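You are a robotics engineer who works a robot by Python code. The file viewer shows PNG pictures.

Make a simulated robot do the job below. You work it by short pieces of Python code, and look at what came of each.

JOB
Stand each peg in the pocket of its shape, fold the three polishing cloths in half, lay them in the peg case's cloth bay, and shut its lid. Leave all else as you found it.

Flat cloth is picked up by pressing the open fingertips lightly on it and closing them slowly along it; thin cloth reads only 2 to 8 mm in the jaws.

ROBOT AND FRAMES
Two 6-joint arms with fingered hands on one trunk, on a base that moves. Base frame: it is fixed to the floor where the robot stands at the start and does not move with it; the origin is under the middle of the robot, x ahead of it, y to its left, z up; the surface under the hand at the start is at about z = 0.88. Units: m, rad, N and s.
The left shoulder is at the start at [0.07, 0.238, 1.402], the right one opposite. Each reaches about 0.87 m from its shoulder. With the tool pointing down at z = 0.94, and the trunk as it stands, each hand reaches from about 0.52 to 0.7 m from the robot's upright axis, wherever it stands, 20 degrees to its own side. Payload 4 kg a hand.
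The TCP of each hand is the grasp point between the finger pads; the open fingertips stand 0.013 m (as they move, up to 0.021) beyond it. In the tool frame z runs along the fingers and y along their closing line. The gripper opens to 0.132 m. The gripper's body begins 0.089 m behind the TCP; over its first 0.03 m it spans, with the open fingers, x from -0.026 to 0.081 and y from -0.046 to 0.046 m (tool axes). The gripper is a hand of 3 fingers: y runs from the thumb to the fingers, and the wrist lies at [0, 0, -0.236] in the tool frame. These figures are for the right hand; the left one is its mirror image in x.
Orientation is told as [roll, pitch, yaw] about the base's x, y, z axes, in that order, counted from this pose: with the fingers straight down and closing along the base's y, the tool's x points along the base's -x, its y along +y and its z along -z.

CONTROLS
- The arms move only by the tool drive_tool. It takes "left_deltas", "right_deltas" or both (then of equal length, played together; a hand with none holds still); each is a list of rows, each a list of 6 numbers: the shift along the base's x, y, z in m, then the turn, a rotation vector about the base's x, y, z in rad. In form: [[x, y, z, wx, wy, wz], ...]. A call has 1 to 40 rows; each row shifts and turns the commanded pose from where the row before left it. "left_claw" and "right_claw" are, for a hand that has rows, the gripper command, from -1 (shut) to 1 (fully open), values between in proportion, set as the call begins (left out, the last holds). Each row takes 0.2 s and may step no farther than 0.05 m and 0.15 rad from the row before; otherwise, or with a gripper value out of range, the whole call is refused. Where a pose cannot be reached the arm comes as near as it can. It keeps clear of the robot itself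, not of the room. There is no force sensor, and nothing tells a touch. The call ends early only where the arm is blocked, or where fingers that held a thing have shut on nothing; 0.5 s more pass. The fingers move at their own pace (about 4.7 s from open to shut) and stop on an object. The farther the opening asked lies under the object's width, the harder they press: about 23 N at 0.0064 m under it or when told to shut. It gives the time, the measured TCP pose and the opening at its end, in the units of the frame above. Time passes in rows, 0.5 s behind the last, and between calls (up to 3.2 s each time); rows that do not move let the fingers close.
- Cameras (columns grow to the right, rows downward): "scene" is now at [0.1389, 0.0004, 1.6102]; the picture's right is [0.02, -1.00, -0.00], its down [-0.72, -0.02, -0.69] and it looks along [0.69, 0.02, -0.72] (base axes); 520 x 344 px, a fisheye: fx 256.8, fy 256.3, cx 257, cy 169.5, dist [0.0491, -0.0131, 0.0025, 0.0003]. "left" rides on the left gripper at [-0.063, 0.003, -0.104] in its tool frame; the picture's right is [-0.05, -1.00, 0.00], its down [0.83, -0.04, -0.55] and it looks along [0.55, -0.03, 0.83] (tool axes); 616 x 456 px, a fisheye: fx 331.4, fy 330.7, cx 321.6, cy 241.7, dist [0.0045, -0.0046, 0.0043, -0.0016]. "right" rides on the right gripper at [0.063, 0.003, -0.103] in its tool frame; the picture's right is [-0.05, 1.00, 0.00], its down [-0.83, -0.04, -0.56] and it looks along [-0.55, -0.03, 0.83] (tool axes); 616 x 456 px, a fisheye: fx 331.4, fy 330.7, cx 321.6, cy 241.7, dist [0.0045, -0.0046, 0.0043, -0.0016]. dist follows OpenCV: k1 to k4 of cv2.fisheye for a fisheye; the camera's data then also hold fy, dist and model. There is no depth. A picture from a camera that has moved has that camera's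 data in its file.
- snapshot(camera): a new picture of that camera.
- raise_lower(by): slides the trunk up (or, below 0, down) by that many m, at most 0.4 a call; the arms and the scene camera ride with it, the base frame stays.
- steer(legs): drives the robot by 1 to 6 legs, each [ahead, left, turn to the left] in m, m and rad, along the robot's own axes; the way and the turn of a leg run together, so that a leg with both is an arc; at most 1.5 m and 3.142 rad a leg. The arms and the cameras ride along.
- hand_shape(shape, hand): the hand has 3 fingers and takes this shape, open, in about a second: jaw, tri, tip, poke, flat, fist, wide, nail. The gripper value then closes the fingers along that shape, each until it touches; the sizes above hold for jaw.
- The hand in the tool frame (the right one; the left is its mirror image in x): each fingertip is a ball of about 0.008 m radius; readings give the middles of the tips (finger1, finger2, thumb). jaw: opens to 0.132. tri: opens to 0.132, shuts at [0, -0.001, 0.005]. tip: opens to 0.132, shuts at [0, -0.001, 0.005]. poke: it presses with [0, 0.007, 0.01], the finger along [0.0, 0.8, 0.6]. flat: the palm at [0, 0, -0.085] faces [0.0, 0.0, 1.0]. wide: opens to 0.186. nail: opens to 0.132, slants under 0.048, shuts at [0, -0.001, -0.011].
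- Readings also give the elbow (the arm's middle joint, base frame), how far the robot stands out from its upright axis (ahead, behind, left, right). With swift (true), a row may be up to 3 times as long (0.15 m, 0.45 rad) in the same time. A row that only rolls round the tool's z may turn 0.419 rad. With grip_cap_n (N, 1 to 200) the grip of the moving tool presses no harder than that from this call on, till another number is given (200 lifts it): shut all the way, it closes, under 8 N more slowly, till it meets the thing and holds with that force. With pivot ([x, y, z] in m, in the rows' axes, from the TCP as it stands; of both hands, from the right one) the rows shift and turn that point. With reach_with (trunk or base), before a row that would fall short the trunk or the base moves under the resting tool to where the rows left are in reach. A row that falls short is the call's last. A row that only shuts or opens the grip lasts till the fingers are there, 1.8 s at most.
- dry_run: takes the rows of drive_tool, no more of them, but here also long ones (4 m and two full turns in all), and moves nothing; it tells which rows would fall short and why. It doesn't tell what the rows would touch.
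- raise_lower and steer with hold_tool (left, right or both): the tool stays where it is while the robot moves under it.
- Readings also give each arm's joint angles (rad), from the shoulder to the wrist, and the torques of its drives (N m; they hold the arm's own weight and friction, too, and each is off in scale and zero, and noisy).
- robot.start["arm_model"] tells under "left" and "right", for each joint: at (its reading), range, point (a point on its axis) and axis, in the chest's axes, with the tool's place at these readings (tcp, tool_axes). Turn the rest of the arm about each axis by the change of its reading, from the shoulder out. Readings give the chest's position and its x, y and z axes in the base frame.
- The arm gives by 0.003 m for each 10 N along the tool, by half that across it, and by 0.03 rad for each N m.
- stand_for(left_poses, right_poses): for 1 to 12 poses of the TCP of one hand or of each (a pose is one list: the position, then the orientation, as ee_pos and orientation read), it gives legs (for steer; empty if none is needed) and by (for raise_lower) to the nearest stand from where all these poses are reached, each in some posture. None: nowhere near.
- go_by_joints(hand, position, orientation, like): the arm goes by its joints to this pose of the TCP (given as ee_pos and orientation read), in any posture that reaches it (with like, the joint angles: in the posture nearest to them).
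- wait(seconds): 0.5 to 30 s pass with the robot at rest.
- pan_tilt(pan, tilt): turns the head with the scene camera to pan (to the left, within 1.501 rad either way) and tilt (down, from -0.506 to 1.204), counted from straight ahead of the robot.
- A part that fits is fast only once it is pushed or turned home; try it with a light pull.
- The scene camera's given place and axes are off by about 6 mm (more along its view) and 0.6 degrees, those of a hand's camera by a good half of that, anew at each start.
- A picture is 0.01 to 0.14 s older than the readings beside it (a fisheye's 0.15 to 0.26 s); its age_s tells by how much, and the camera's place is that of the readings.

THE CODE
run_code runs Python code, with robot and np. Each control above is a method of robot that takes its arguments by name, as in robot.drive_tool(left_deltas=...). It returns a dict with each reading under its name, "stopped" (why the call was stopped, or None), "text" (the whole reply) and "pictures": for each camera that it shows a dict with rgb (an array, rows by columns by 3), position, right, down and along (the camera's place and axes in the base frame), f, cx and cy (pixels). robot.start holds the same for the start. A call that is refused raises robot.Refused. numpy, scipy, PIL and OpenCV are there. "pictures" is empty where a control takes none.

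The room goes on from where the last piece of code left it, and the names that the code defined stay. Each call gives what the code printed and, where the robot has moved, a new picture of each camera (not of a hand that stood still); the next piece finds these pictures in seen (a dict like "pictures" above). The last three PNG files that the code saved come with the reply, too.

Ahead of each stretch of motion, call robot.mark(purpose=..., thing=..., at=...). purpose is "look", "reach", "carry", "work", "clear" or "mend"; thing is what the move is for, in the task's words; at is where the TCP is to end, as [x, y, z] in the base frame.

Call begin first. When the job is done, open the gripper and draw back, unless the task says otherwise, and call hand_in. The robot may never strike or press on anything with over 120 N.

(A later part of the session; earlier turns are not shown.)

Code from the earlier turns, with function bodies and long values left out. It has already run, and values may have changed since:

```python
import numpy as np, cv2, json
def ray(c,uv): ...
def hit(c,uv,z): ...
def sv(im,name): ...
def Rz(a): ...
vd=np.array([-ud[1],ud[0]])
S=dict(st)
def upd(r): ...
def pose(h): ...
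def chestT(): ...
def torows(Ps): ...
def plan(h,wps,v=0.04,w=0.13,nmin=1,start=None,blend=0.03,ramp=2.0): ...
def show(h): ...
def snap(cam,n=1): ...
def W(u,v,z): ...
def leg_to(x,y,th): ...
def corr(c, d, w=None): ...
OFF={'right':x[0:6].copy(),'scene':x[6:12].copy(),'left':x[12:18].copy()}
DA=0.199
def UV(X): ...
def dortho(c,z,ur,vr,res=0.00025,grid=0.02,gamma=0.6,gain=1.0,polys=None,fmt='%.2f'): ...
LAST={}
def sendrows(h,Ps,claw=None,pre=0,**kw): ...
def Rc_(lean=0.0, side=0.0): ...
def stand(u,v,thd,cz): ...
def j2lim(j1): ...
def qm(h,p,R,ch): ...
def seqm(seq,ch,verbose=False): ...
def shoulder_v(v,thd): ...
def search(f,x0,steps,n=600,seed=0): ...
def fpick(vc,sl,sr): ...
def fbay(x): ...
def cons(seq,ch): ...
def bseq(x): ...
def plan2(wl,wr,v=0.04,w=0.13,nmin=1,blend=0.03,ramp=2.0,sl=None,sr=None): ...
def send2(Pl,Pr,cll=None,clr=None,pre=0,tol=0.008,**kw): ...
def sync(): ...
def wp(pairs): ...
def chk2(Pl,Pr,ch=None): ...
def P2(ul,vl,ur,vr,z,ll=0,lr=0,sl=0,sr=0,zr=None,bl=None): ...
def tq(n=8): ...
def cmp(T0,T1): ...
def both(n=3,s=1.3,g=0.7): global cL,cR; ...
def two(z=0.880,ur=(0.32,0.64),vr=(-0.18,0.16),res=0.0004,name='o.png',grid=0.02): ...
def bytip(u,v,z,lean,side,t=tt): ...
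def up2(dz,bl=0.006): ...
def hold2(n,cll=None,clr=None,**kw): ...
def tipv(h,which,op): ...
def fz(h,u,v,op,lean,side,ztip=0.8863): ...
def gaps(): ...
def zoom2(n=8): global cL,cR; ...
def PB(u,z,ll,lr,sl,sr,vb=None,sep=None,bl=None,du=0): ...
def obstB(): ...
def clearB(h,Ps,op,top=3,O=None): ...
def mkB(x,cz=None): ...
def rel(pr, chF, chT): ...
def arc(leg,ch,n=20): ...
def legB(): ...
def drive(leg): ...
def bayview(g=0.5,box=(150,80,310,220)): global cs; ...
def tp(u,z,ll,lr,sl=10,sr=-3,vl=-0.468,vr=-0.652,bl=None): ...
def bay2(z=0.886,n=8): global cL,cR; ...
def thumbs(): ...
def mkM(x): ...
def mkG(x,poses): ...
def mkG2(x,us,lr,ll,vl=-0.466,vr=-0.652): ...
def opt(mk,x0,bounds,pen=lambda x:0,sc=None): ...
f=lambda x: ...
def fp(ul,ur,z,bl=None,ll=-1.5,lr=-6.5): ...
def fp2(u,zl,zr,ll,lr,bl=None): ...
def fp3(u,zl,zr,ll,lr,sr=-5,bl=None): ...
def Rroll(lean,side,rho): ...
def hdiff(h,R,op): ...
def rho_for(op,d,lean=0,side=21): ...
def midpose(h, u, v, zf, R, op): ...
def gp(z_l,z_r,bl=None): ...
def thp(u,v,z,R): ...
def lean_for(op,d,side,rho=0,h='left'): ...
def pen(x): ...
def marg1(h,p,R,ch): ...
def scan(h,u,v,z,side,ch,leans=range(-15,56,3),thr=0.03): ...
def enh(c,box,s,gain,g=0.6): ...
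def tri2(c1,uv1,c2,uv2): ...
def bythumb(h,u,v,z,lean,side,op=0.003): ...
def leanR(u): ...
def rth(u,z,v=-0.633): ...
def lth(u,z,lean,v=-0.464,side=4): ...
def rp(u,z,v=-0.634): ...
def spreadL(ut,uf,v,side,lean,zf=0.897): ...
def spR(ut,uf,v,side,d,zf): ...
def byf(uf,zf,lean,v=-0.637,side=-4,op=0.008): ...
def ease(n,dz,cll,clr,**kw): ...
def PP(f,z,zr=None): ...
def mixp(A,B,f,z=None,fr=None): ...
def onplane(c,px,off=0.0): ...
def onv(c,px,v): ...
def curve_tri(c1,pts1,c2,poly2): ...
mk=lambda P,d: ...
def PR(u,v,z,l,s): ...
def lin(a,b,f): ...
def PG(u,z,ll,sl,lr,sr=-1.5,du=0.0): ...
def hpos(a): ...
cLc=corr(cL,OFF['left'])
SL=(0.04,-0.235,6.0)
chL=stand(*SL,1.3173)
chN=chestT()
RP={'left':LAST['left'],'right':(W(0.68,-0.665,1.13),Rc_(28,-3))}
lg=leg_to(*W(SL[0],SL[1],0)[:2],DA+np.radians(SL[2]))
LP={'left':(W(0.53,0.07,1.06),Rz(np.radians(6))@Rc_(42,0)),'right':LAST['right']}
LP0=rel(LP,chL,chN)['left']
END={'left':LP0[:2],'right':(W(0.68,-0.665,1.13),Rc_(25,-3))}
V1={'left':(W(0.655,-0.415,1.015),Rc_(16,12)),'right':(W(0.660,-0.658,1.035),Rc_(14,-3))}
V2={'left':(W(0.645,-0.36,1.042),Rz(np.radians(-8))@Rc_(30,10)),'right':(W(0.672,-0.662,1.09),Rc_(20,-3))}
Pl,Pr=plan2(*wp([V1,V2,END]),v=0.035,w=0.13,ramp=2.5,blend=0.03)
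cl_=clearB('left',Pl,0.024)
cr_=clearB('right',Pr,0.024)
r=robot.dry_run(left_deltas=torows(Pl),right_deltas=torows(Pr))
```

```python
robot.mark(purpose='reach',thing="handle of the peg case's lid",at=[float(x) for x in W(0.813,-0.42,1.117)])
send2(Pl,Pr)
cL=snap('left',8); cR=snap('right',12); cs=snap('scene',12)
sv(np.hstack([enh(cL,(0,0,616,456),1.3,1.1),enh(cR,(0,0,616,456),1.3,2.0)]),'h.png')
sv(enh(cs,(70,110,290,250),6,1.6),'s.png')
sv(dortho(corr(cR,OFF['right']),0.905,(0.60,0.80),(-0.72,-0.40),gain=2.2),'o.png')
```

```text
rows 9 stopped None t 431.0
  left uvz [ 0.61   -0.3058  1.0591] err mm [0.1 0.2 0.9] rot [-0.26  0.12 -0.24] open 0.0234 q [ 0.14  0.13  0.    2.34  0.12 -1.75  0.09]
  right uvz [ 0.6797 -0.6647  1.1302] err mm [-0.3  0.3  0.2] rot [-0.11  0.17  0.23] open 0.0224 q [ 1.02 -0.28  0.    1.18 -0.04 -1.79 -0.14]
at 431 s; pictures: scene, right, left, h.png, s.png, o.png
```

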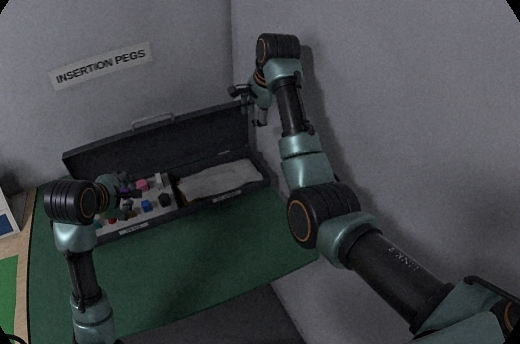

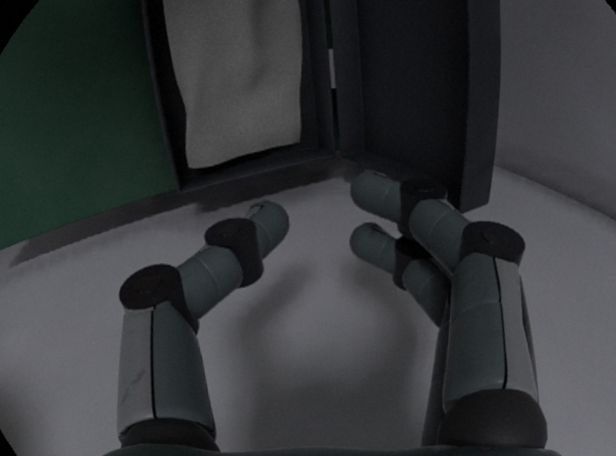

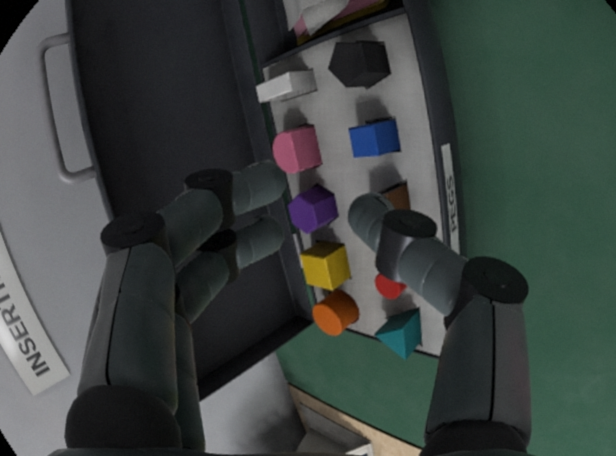

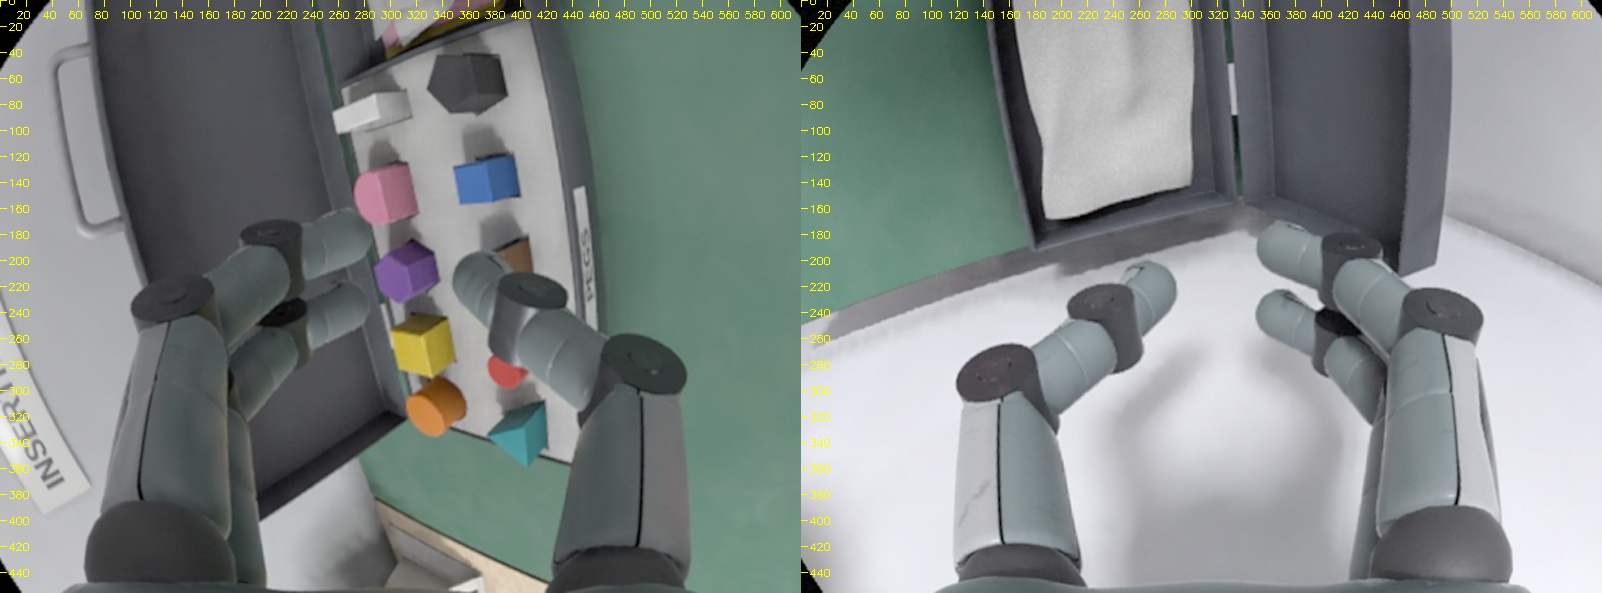

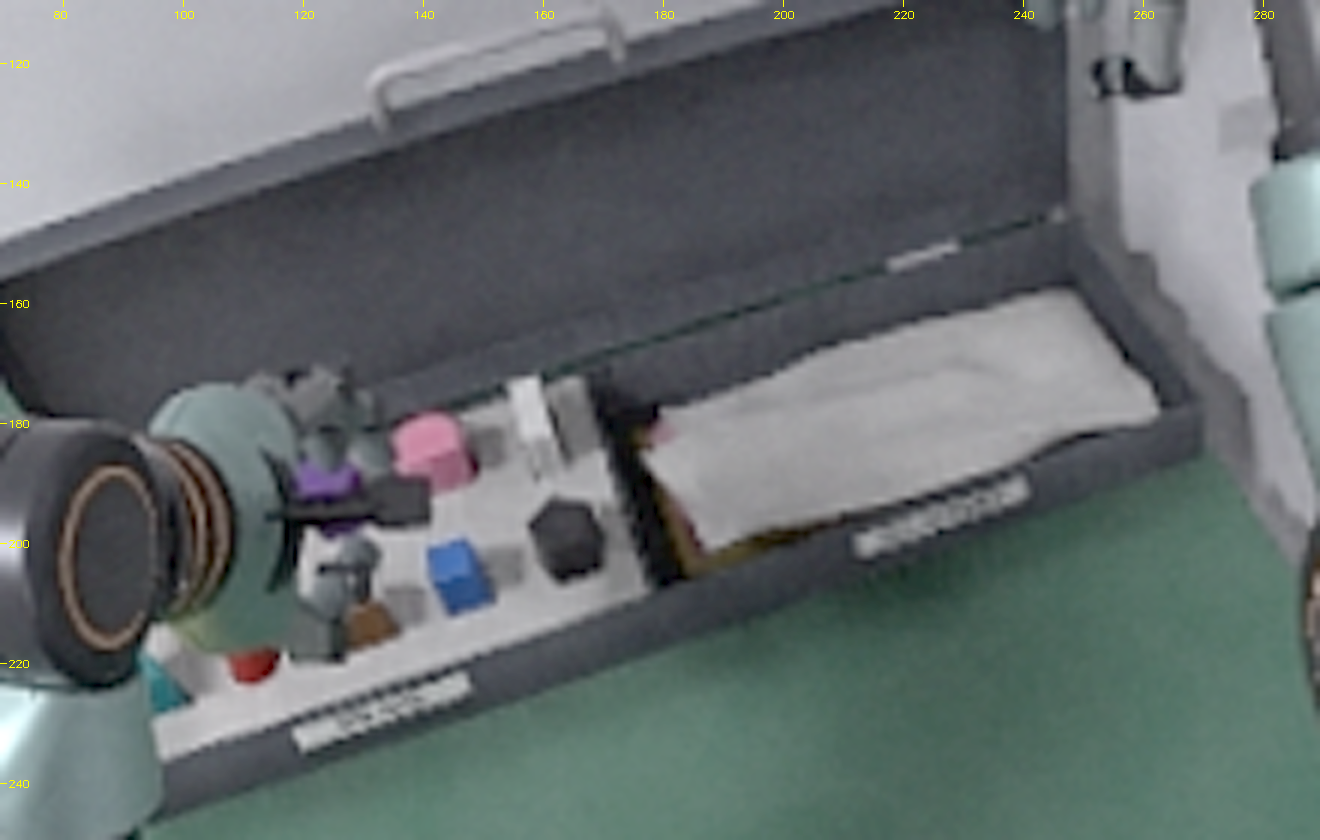

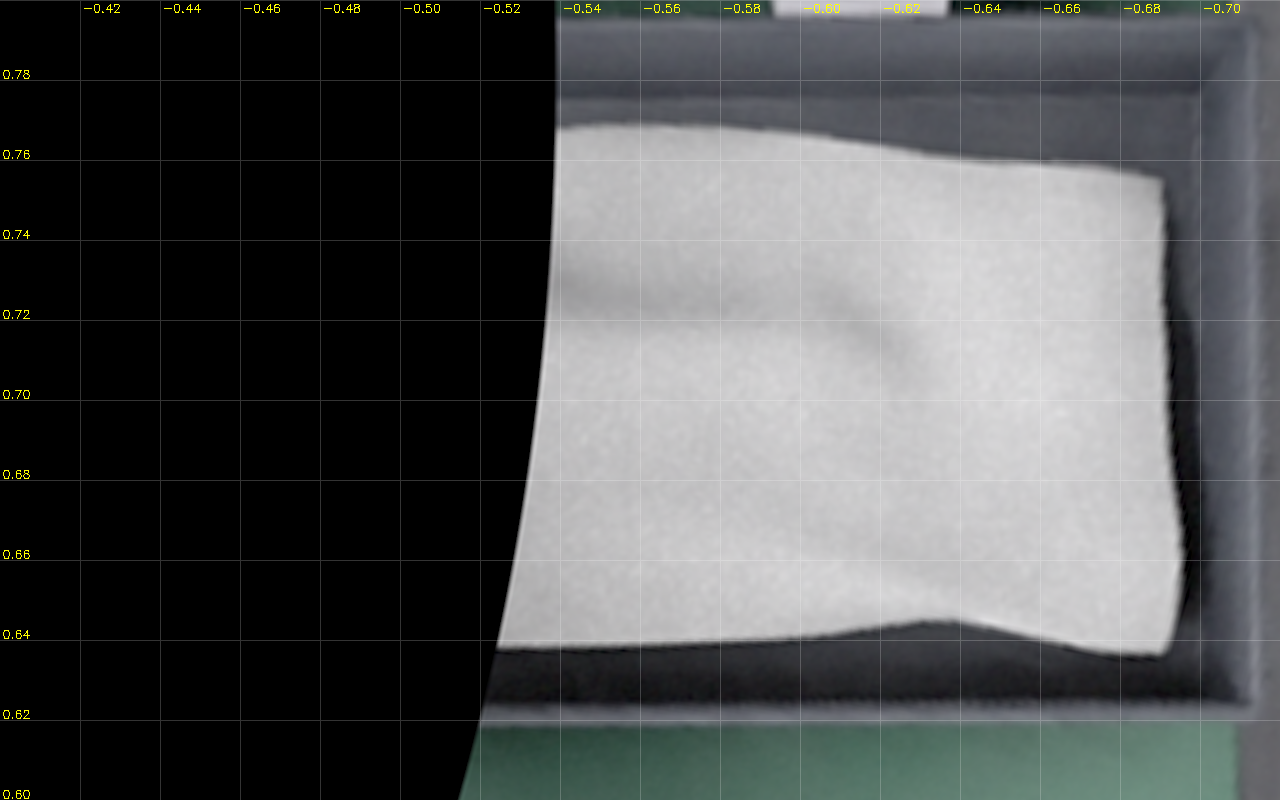

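```python
cL=snap('left',24); cs=snap('scene',24)
sv(enh(cL,(260,0,420,70),9,1.4),'z.png')
sv(enh(cL,(20,15,130,200),5,1.1),'h.png')
sv(np.hstack([enh(cs,(122,102,182,142),14,1.3),enh(cs,(168,168,208,208),14,1.7)]),'s.png')
```

```text
at 431 s; pictures: z.png, h.png, s.png
```

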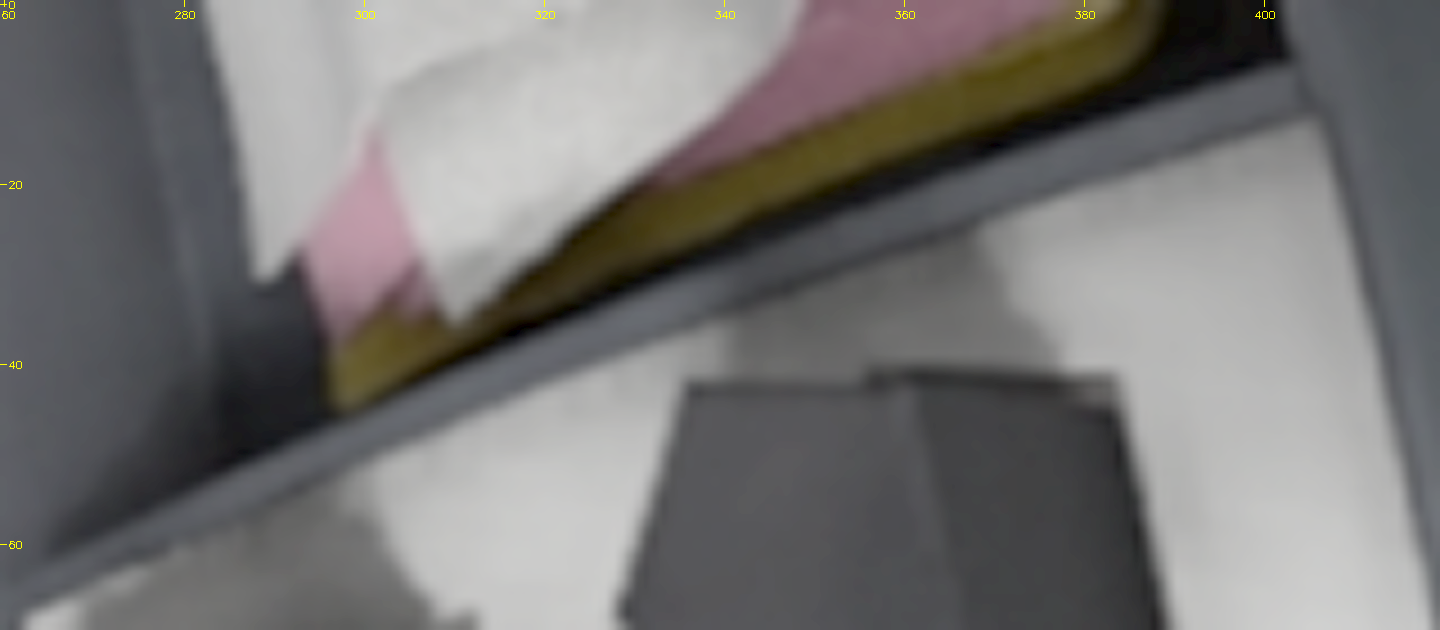

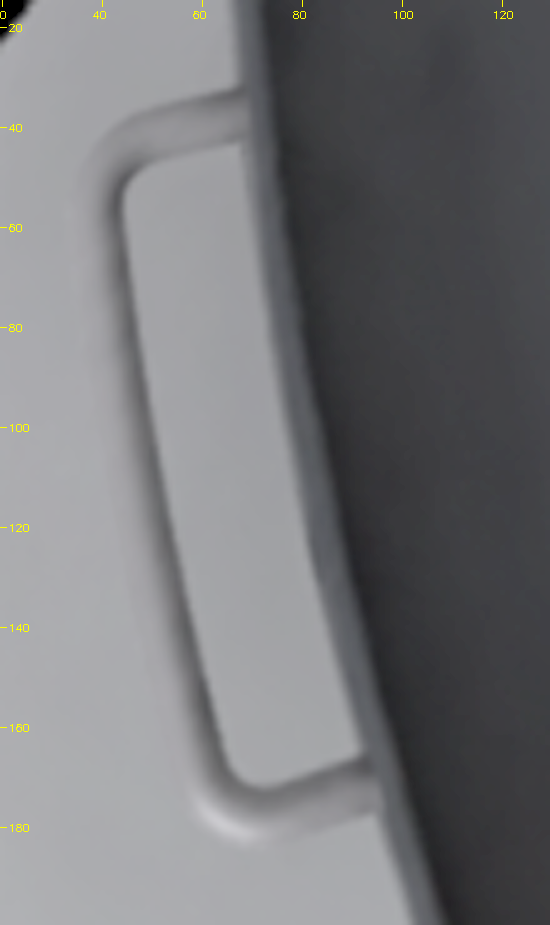

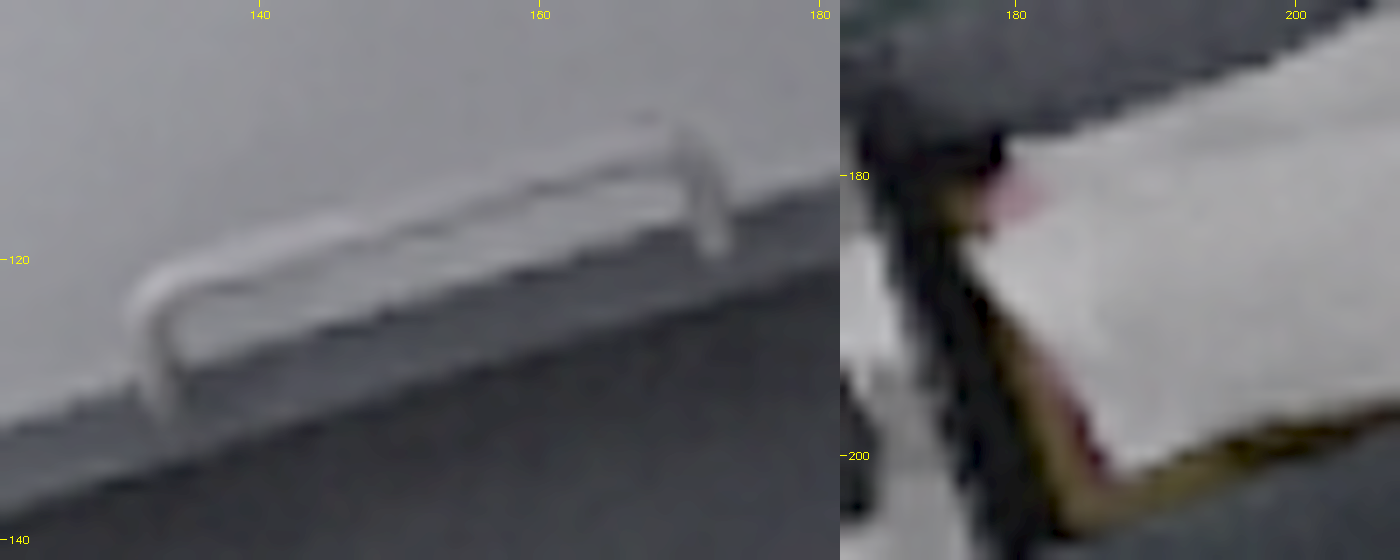

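```python
cLn=corr(cL,OFF['left']); csc=corr(cs,OFF['scene'])
print('grey top corner',tri2(cLc,(139,181.5),cLn,(288.5,31)), tri2(csc,(179.5,177.5),cLn,(288.5,31)))
print('grey low corner',tri2(csc,(176.3,185.3),cLn,(310.5,36)))
print('pink top corner',tri2(cLc,(151.5,199),cLn,(297,38)))
print('handle L corner',tri2(csc,(132,122.5),cLn,(65,175)))
print('handle R corner',tri2(csc,(170,112),cLn,(43,46)))
print('post L foot',tri2(csc,(133,131),cLn,(95,171)))
print('post R foot',tri2(csc,(172.5,119.5),cLn,(69,37.5)))
```

```text
grey top corner (array([ 0.7699, -0.4495,  0.8929]), 0.5) (array([ 0.7555, -0.4429,  0.9084]), 0.9)
grey low corner (array([ 0.7216, -0.425 ,  0.9156]), 1.5)
pink top corner (array([ 0.7604, -0.4376,  0.8935]), 0.5)
handle L corner (array([ 0.8098, -0.3587,  1.1235]), 8.4)
handle R corner (array([ 0.8079, -0.47  ,  1.1223]), 5.3)
post L foot (array([ 0.8033, -0.3536,  1.0992]), 7.5)
post R foot (array([ 0.8023, -0.4709,  1.0995]), 3.0)
at 431 s; pictures: none, as the robot has not moved
```

```python
cL_prev=cLn; cs_prev=csc
chN=chestT()
for ch in arc(lg,chN,6):
    E=rel(LAST,chN,ch); print({h:np.round(UV(E[h][0]),3).tolist() for h in E}, clearB('right',[E['right'][:2]],0.024,top=2))
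```

```text
{'left': [0.61, -0.306, 1.058], 'right': [0.68, -0.665, 1.13]} [('room', 15.8), ('lidright', 88.6)]
{'left': [0.609, -0.242, 1.058], 'right': [0.705, -0.595, 1.13]} [('lidtop', 67.6), ('room', 78.8)]
{'left': [0.603, -0.178, 1.058], 'right': [0.725, -0.522, 1.13]} [('lidtop', 51.0), ('handle', 61.2)]
{'left': [0.592, -0.115, 1.058], 'right': [0.74, -0.449, 1.13]} [('handle', 38.4), ('lidtop', 40.8)]
{'left': [0.576, -0.052, 1.058], 'right': [0.749, -0.375, 1.13]} [('handle', 29.1), ('lidtop', 35.9)]
{'left': [0.556, 0.009, 1.059], 'right': [0.752, -0.3, 1.13]} [('lidtop', 34.4), ('handle', 47.2)]
{'left': [0.531, 0.068, 1.059], 'right': [0.75, -0.225, 1.13]} [('lidtop', 35.2), ('lidback', 51.4)]
at 431 s; pictures: none, as the robot has not moved
```

```python
f=0.54
drive([[x*f for x in lg]])
lg2=leg_to(*W(SL[0],SL[1],0)[:2],DA+np.radians(SL[2])); print(lg2, marg1('right',*pose('right'),chL))
r=robot.steer(legs=[lg2],hold_tool='right'); upd(r); print(r['stopped'],r['t']); sync()
x,y,th=S['robot x, y, heading']; print(np.round(UV([x,y,0]),4),np.degrees(th-DA))
for h in ('left','right'): print(h,np.round(UV(pose(h)[0]),4)); show(h)
cR=snap('right',8); cs=snap('scene',8)
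sv(enh(cR,(0,0,616,456),2,1.3),'h.png'); sv(enh(cs,(160,60,420,260),5,1.4),'s.png')
```

```text
stopped None t 432.9 stand [ 0.0433 -0.2915  0.    ] theta -5.33
  left [ 0.5877 -0.092   1.0591] 0.0234 [ 41.7  -0.3 -84.2]
  right [ 0.7435 -0.4228  1.1301] 0.0224 [ 24.8   2.9 -64.2]
[-0.002998703576624183, 0.05662878648570936, 0.19771975511965978] 0.04591513546764037
None 435.6
[ 0.0409 -0.2381  0.    ] 5.786873730821314
left [0.5357 0.067  1.0592]
left [0.5119 0.1716 1.0592] rpy deg [ 41.7  -0.3 -73.1] open 0.0234 q [ 0.14  0.13  0.    2.34  0.12 -1.75  0.09] chest z 1.3174
right [ 0.7434 -0.4239  1.1303]
right [ 0.8125 -0.2686  1.1303] rpy deg [ 25.    3.  -64.6] open 0.0224 q [ 0.9   0.12  0.    1.47  0.23 -1.93 -0.08] chest z 1.3174
at 436 s; pictures: scene, right, left, h.png, s.png
```

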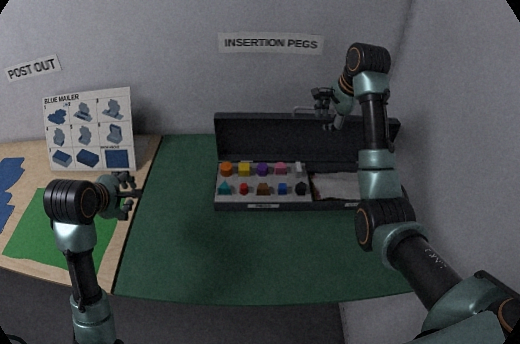

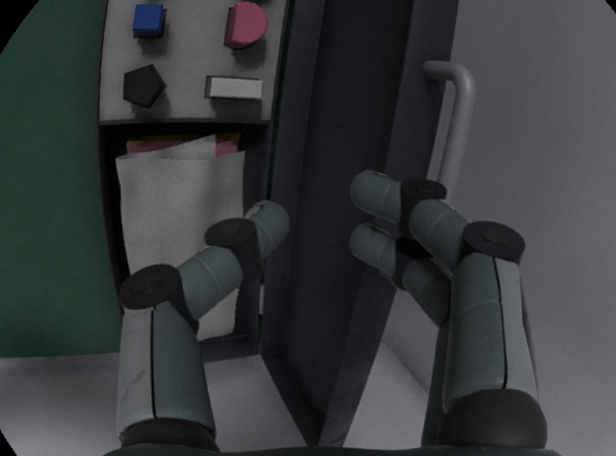

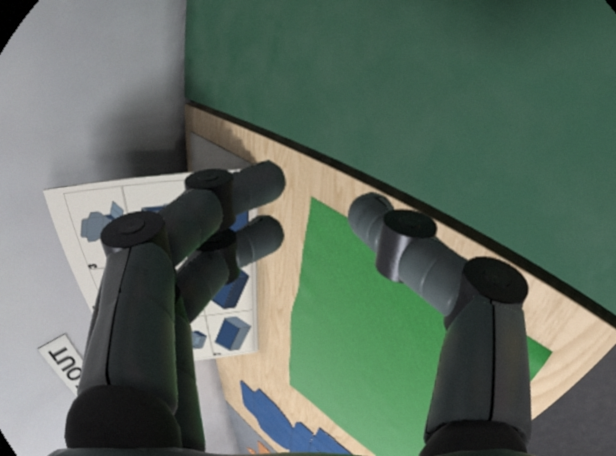

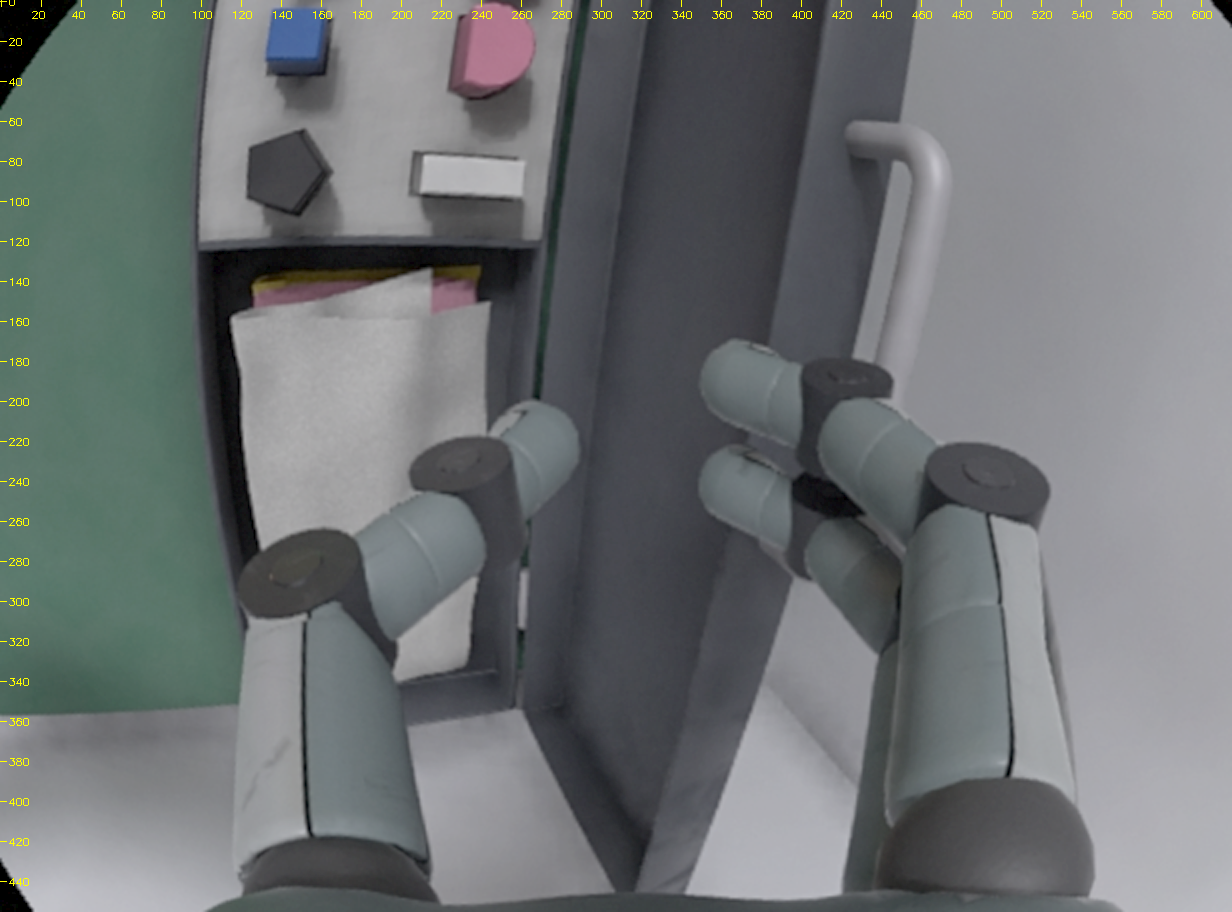

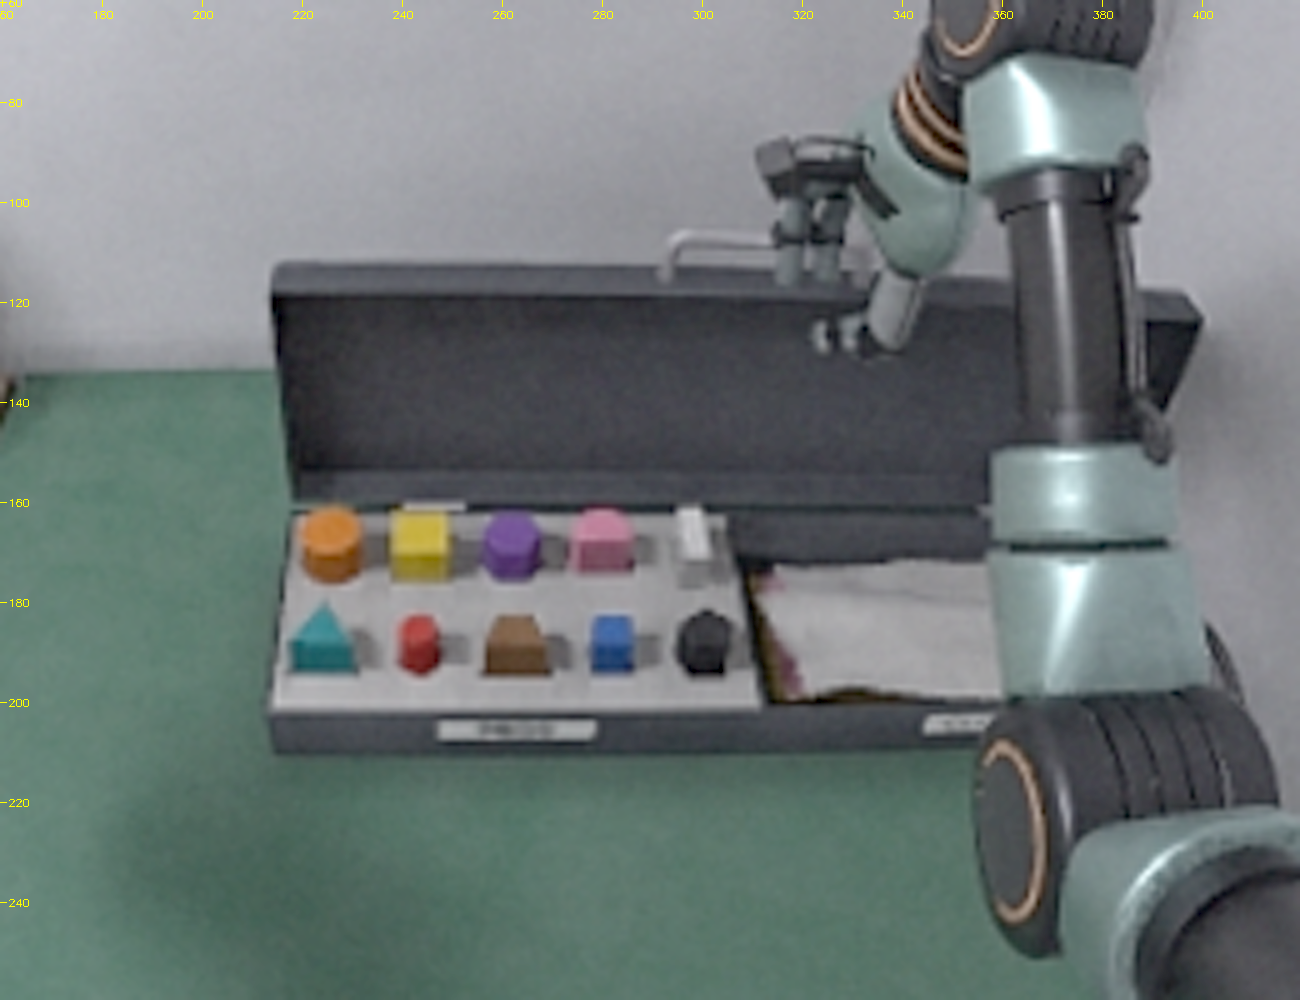

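```python
cR=snap('right',16); cRc=corr(cR,OFF['right'])
sv(np.hstack([enh(cR,(105,115,275,225),4.5,1.5),enh(cR,(390,40,500,150),4.5,1.3)]),'z.png')
t=tri2(cRc,(244.5,150.5),cL_prev,(288.5,31)); l=tri2(cRc,(215.5,134),cL_prev,(310.5,36))
print('top',t,'low',l,np.linalg.norm(t[0]-l[0]))
print('handle L corner',tri2(cRc,(460,73),cL_prev,(65,175)))
print('foot',tri2(cRc,(428,69),cL_prev,(96,171)))
# bar axis: intersect the planes that both cameras see it in
def plane(c,p1,p2):
    o=np.array(c['position']); r1=ray(c,p1); r2=ray(c,p2)
    if isinstance(r1,tuple): r1=r1[1]; r2=r2[1]
    n=np.cross(r1,r2); n/=np.linalg.norm(n); return n,n@o
def line_at(pl1,pl2,v):
    A=np.array([pl1[0],pl2[0],np.r_[vd[:2],0]]); return np.round(UV(np.linalg.solve(A,[pl1[1],pl2[1],v])),4)
PLl=plane(cL_prev,(41,70),(59,155)); PLr=plane(cRc,(464.5,100),(449,175))
print('bar',[line_at(PLl,PLr,v) for v in (-0.38,-0.415,-0.45)])
PLl2=plane(cL_prev,(73,30),(100,170)); PLr2=plane(cRc,(406,40),(386,160))
print('rim',[line_at(PLl2,PLr2,v) for v in (-0.38,-0.415,-0.45)])
print('hinge gap',[np.round(UV(hit(cRc,p,0.9235)),4) for p in ((285,20),(275,100),(268,180))])
print('front wall top',[np.round(UV(hit(cRc,p,0.9235)),4) for p in ((101,20),(98,100),(101,180))])
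```

```text
top (array([ 0.766 , -0.4452,  0.8975]), 4.4) low (array([ 0.7338, -0.4277,  0.9034]), 4.2) 0.03712007543095783
handle L corner (array([ 0.8019, -0.3587,  1.1238]), 7.2)
foot (array([ 0.8071, -0.3554,  1.0971]), 3.5)
bar [array([ 0.8114, -0.38  ,  1.1228]), array([ 0.8114, -0.415 ,  1.1236]), array([ 0.8114, -0.45  ,  1.1245])]
rim [array([ 0.7923, -0.38  ,  1.0957]), array([ 0.7929, -0.415 ,  1.0958]), array([ 0.7935, -0.45  ,  1.0958])]
hinge gap [array([ 0.7838, -0.3088,  0.9235]), array([ 0.7851, -0.3876,  0.9235]), array([ 0.787 , -0.4676,  0.9235])]
front wall top [array([ 0.6192, -0.3194,  0.9235]), array([ 0.6223, -0.3903,  0.9235]), array([ 0.6235, -0.4627,  0.9235])]
at 436 s; pictures: z.png
```

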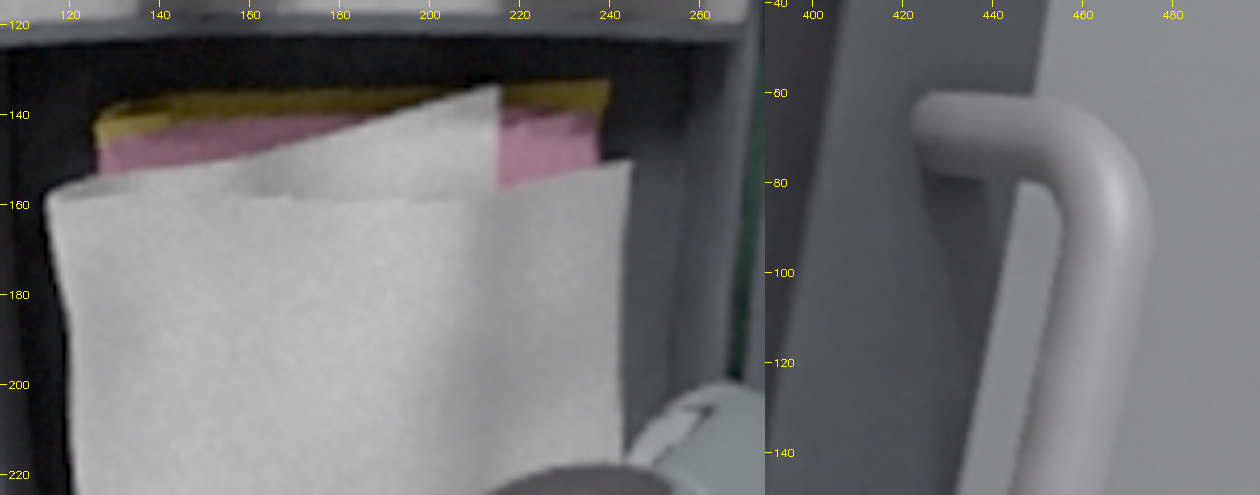

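```python
BAR=np.array([0.8115,1.1235]); VH=-0.417
def PH(u,z,lean,v=None): return (W(u,VH if v is None else v,z),Rc_(lean,0))
zt=np.array([np.sin(np.radians(25)),-np.cos(np.radians(25))])
pre=BAR-0.028*zt
w=[(W(0.768,-0.421,1.149),Rz(np.radians(6))@Rc_(26,-1)),PH(pre[0]-0.002,pre[1]+0.002,25),PH(BAR[0],BAR[1],25)]
Pr=plan('right',w,v=0.012,w=0.07,blend=0.012,ramp=2.5,start=LAST['right'])
for p in Pr: print(np.round(UV(p[0]),3), np.round(UV(p[0]+p[1]@tipv('right','inner',0.024)),3), np.round(UV(p[0]+p[1]@tipv('right','thumb',0.024)),3))
Pl=[LAST['left']]*len(Pr); chk2(Pl,Pr)
r=robot.dry_run(right_deltas=torows(Pr)); print(r['text'][:100])
```

```text
[ 0.743 -0.424  1.13 ] [ 0.76  -0.408  1.135] [ 0.726 -0.427  1.118]
[ 0.746 -0.424  1.132] [ 0.763 -0.407  1.137] [ 0.729 -0.427  1.12 ]
[ 0.752 -0.423  1.137] [ 0.77  -0.407  1.141] [ 0.735 -0.426  1.124]
[ 0.761 -0.422  1.144] [ 0.779 -0.407  1.148] [ 0.744 -0.424  1.131]
[ 0.771 -0.421  1.148] [ 0.79  -0.407  1.152] [ 0.754 -0.422  1.135]
[ 0.782 -0.419  1.15 ] [ 0.801 -0.406  1.154] [ 0.764 -0.42   1.137]
[ 0.793 -0.418  1.149] [ 0.813 -0.405  1.153] [ 0.775 -0.418  1.137]
[ 0.801 -0.417  1.143] [ 0.822 -0.405  1.147] [ 0.784 -0.417  1.131]
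[ 0.807 -0.417  1.133] [ 0.827 -0.405  1.137] [ 0.789 -0.417  1.121]
[ 0.81  -0.417  1.126] [ 0.83  -0.405  1.13 ] [ 0.793 -0.417  1.114]
[ 0.812 -0.417  1.124] [ 0.832 -0.405  1.127] [ 0.794 -0.417  1.111]
left rows 10 ok True margin 0.19 j7 0.08..0.08 maxstep 0.00 end [ 0.15  0.12  0.    2.33  0.11 -1.74  0.08]
   j2 margin 0.295  j6 min -1.74  j4 min 2.33
right rows 10 ok True margin 0.08 j7 -0.08..0.08 maxstep 0.08 end [ 1.08  0.02  0.    1.05 -0.02 -1.7   0.08]
   j2 margin 0.380  j6 min -1.92  j4 min 1.05
every row is in reach
right fingertips at the last pose, as now bent (base frame): [[0.896, -0.233,
at 436 s; pictures: scene
```

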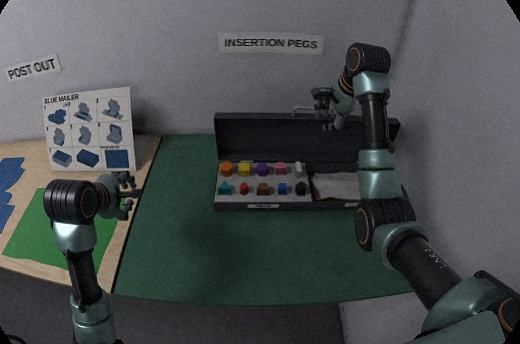

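```python
robot.mark(purpose='reach',thing="handle of the peg case's lid",at=[float(x) for x in Pr[-1][0]])
sendrows('right',Pr)
cR2=snap('right',8); cR2c=corr(cR2,OFF['right'])
sv(enh(cR2,(150,0,500,400),3,1.3),'h.png'); print(np.round(UV(pose('right')[0]),4))
```

```text
rows 10 stopped None err mm [ 0.6 -0.5 -0.3] rot deg [-0.    0.02 -0.13]
right [ 0.8785 -0.2488  1.1232] rpy deg [ 25.    0.  -78.7] open 0.0224 q [ 1.08  0.02  0.    1.08 -0.03 -1.71  0.08] chest z 1.3174
[ 0.812  -0.4176  1.1232]
at 438 s; pictures: scene, right, h.png
```

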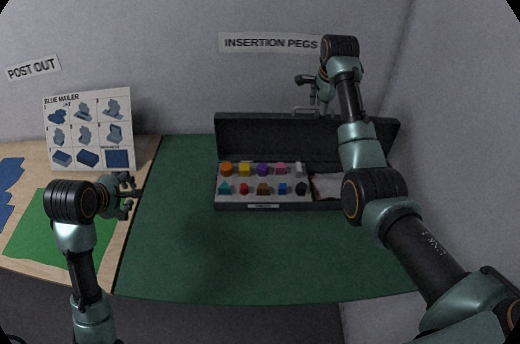

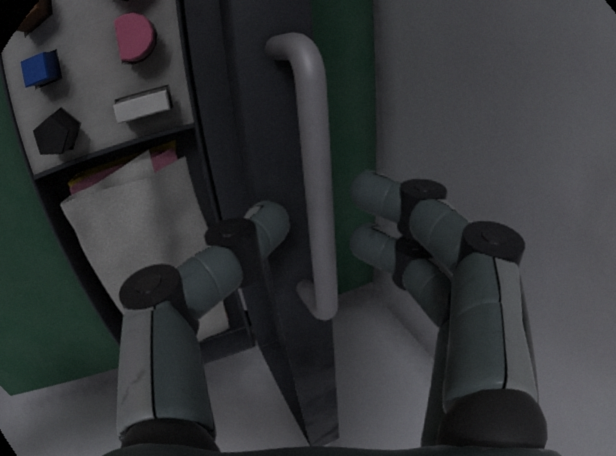

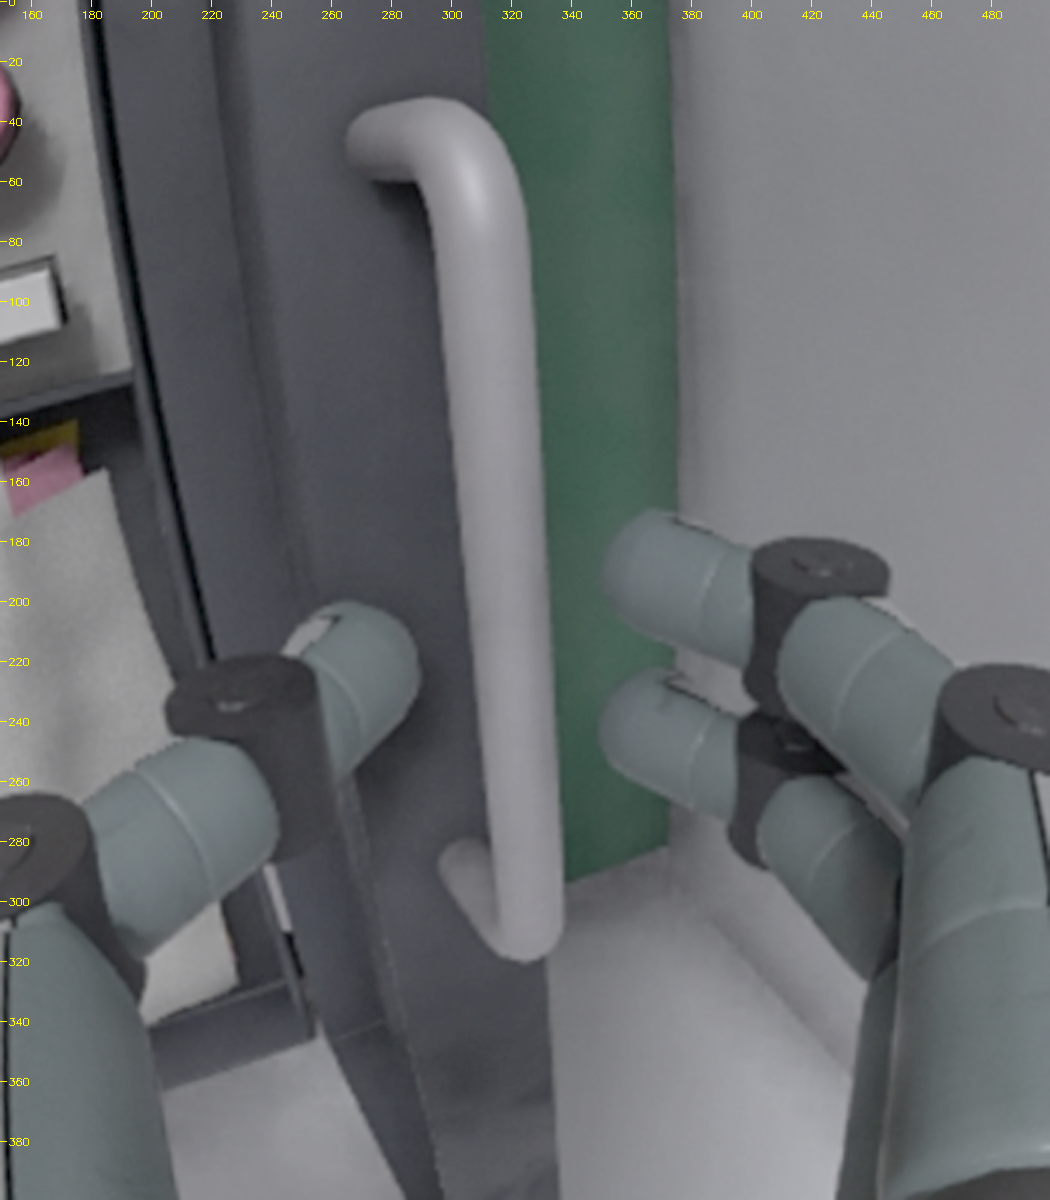

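```python
PLr2b=plane(cR2c,(311,90),(325,290))
print('bar',[line_at(PLr,PLr2b,v) for v in (-0.38,-0.417,-0.45)])
print('bar L/R cams',[line_at(PLl,PLr2b,v) for v in (-0.38,-0.417,-0.45)])
Hh1=plane(cRc,(285,20),(268,180)); Hh2=plane(cR2c,(181,20),(214,190))
print('hinge gap',[line_at(Hh1,Hh2,v) for v in (-0.38,-0.417,-0.45)])
print('hinge at z .9235',[np.round(UV(hit(cR2c,p,0.9235)),4) for p in ((181,20),(196,120),(214,190),(243,298))])
print('front wall',[np.round(UV(hit(cR2c,p,0.9235)),4) for p in ((35,178),(8,90))])
print('grey',tri2(cRc,(244.5,150.5),cR2c,(185,156)),tri2(cRc,(215.5,134),cR2c,(149,150)))
```

```text
bar [array([ 0.8106, -0.38  ,  1.1234]), array([ 0.8101, -0.417 ,  1.1248]), array([ 0.8097, -0.45  ,  1.126 ])]
bar L/R cams [array([ 0.8109, -0.38  ,  1.1228]), array([ 0.8106, -0.417 ,  1.1237]), array([ 0.8103, -0.45  ,  1.1245])]
hinge gap [array([ 0.7868, -0.38  ,  0.9186]), array([ 0.7876, -0.417 ,  0.9184]), array([ 0.7883, -0.45  ,  0.9182])]
hinge at z .9235 [array([ 0.7851, -0.3163,  0.9235]), array([ 0.7852, -0.4062,  0.9235]), array([ 0.7886, -0.4758,  0.9235]), array([ 0.7903, -0.616 ,  0.9235])]
front wall [array([ 0.6257, -0.4121,  0.9235]), array([ 0.6245, -0.3284,  0.9235])]
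grey (array([ 0.7689, -0.4453,  0.8884]), 0.8) (array([ 0.7356, -0.4274,  0.8959]), 1.3)
at 438 s; pictures: none, as the robot has not moved
```

```python
HG0=np.array([0.787,0.923]); d0=BAR-HG0; HR=float(np.hypot(*d0)); A0=float(np.degrees(np.arctan2(d0[1],-d0[0]))); print(HR,A0)
robot.mark(purpose='reach',thing="handle of the peg case's lid (grip)",at=[float(x) for x in LAST['right'][0]])
sendrows('right',[LAST['right']]*5,-1,grip_cap_n=7)
thumbs(); gaps()
def leanA(a): return float(np.interp(a,[0,5,25,50,75,A0],[52,52,50,43,34,25]))
def PA(a): 
    u,z=hpos(a); return PH(u,z,leanA(a))
n=22; s=np.linspace(0,1,n+1); e=s-np.sin(2*np.pi*s)/(2*np.pi)*0.85
ANG=A0+(13-A0)*e
Pr=[LAST['right']]+[PA(a) for a in ANG[1:]]
print(np.round(ANG,1)); chk2([LAST['left']]*len(Pr),Pr)
r=robot.dry_run(right_deltas=torows(Pr+[PA(4)])); print(r['text'][:100])
cR=snap('right',4); sv(enh(cR,(150,0,500,400),2.5,1.3),'h.png')
```

```text
0.20199133644787828 96.96669252233083
rows 4 stopped None err mm [ 0.8 -0.5 -1.1] rot deg [-0.    0.02 -0.13]
right [ 0.8787 -0.2488  1.1224] rpy deg [ 25.    0.  -78.7] open 0.0043 q [ 1.07  0.02  0.    1.08 -0.03 -1.72  0.08] chest z 1.3173
left tips uvz [[0.5547, 0.0568, 1.0675], [0.5534, 0.08, 1.069], [0.5232, 0.065, 1.0422]]
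right tips uvz [[0.8242, -0.4056, 1.1229], [0.824, -0.43, 1.1224], [0.805, -0.418, 1.1145]]
left gaps mm [25.2 27.1] open 0.0234
right gaps mm [8.3 7.9] open 0.0043
[97.  96.4 95.5 94.1 92.  89.1 85.3 80.6 75.  68.8 62.  55.  48.  41.2 34.9 29.4 24.7 20.8 17.9 15.9 14.5 13.6 13. ]
left rows 22 ok True margin 0.18 j7 0.08..0.08 maxstep 0.00 end [ 0.15  0.12  0.    2.33  0.11 -1.74  0.08]
   j2 margin 0.299  j6 min -1.74  j4 min 2.33
right rows 22 ok True margin 0.19 j7 0.00..0.08 maxstep 0.13 end [-0.15 -0.13  0.    2.2  -0.16 -1.15  0.01]
   j2 margin 0.054  j6 min -1.82  j4 min 1.06
every row is in reach
right fingertips at the last pose, as now bent (base frame): [[0.665, -0.279,
at 440 s; pictures: scene, right, h.png
```

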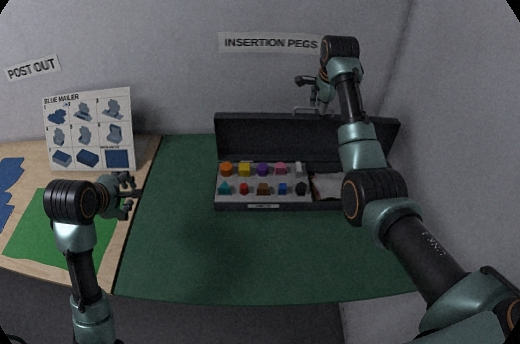

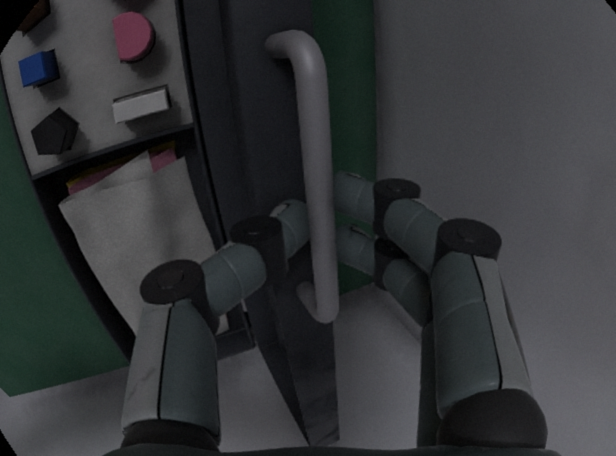

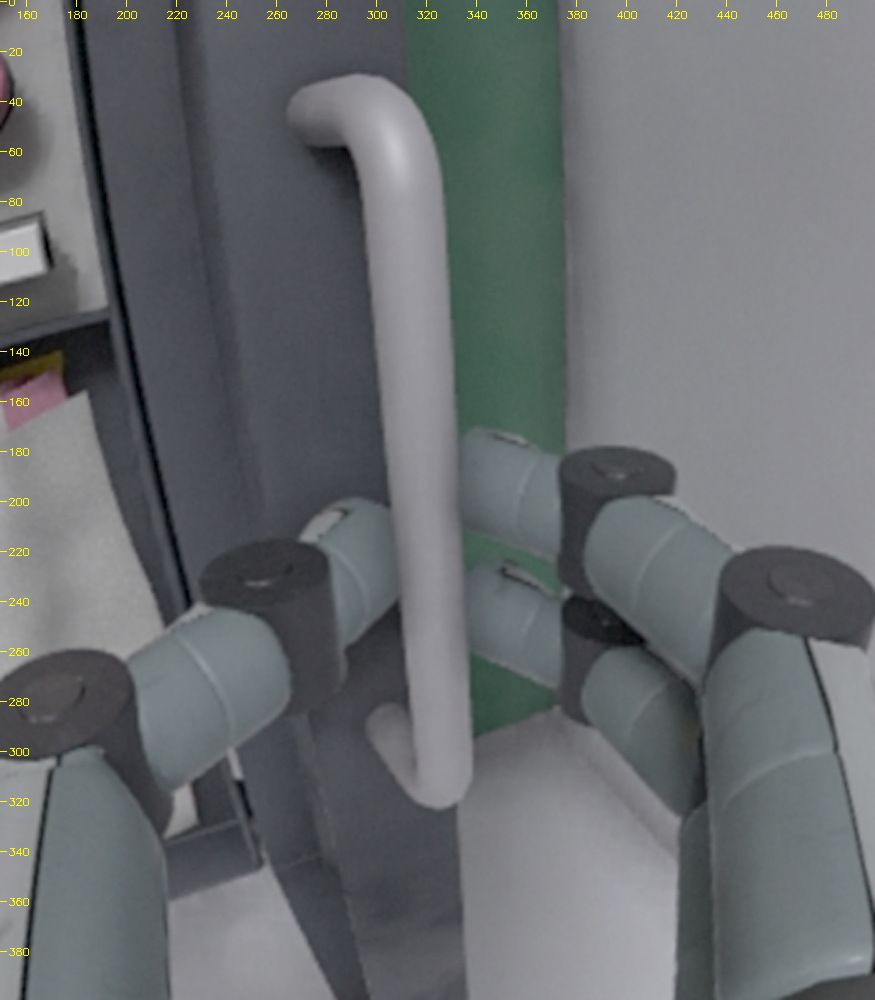

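```python
robot.mark(purpose='work',thing="lid of the peg case (shut it)",at=[float(x) for x in PA(5)[0]])
sendrows('right',Pr)
print(np.round(UV(pose('right')[0]),4)); gaps()
cR=snap('right',8); cs=snap('scene',12)
sv(enh(cR,(0,0,616,456),2,1.3),'h.png'); sv(enh(cs,(190,120,420,260),5.5,1.6),'s.png')
```

```text
rows 22 stopped None err mm [ 1.5 -1.1  1.1] rot deg [ 0.07  0.23 -0.18]
right [ 0.6625 -0.2932  0.9695] rpy deg [ 51.    0.1 -78.8] open 0.003 q [-0.15 -0.13  0.    2.21 -0.16 -1.16  0.01] chest z 1.3174
[ 0.5915 -0.4184  0.9695]
left gaps mm [25.2 27.1] open 0.0234
right gaps mm [ 9.9 10.1] open 0.003
at 444 s; pictures: scene, right, h.png, s.png
```

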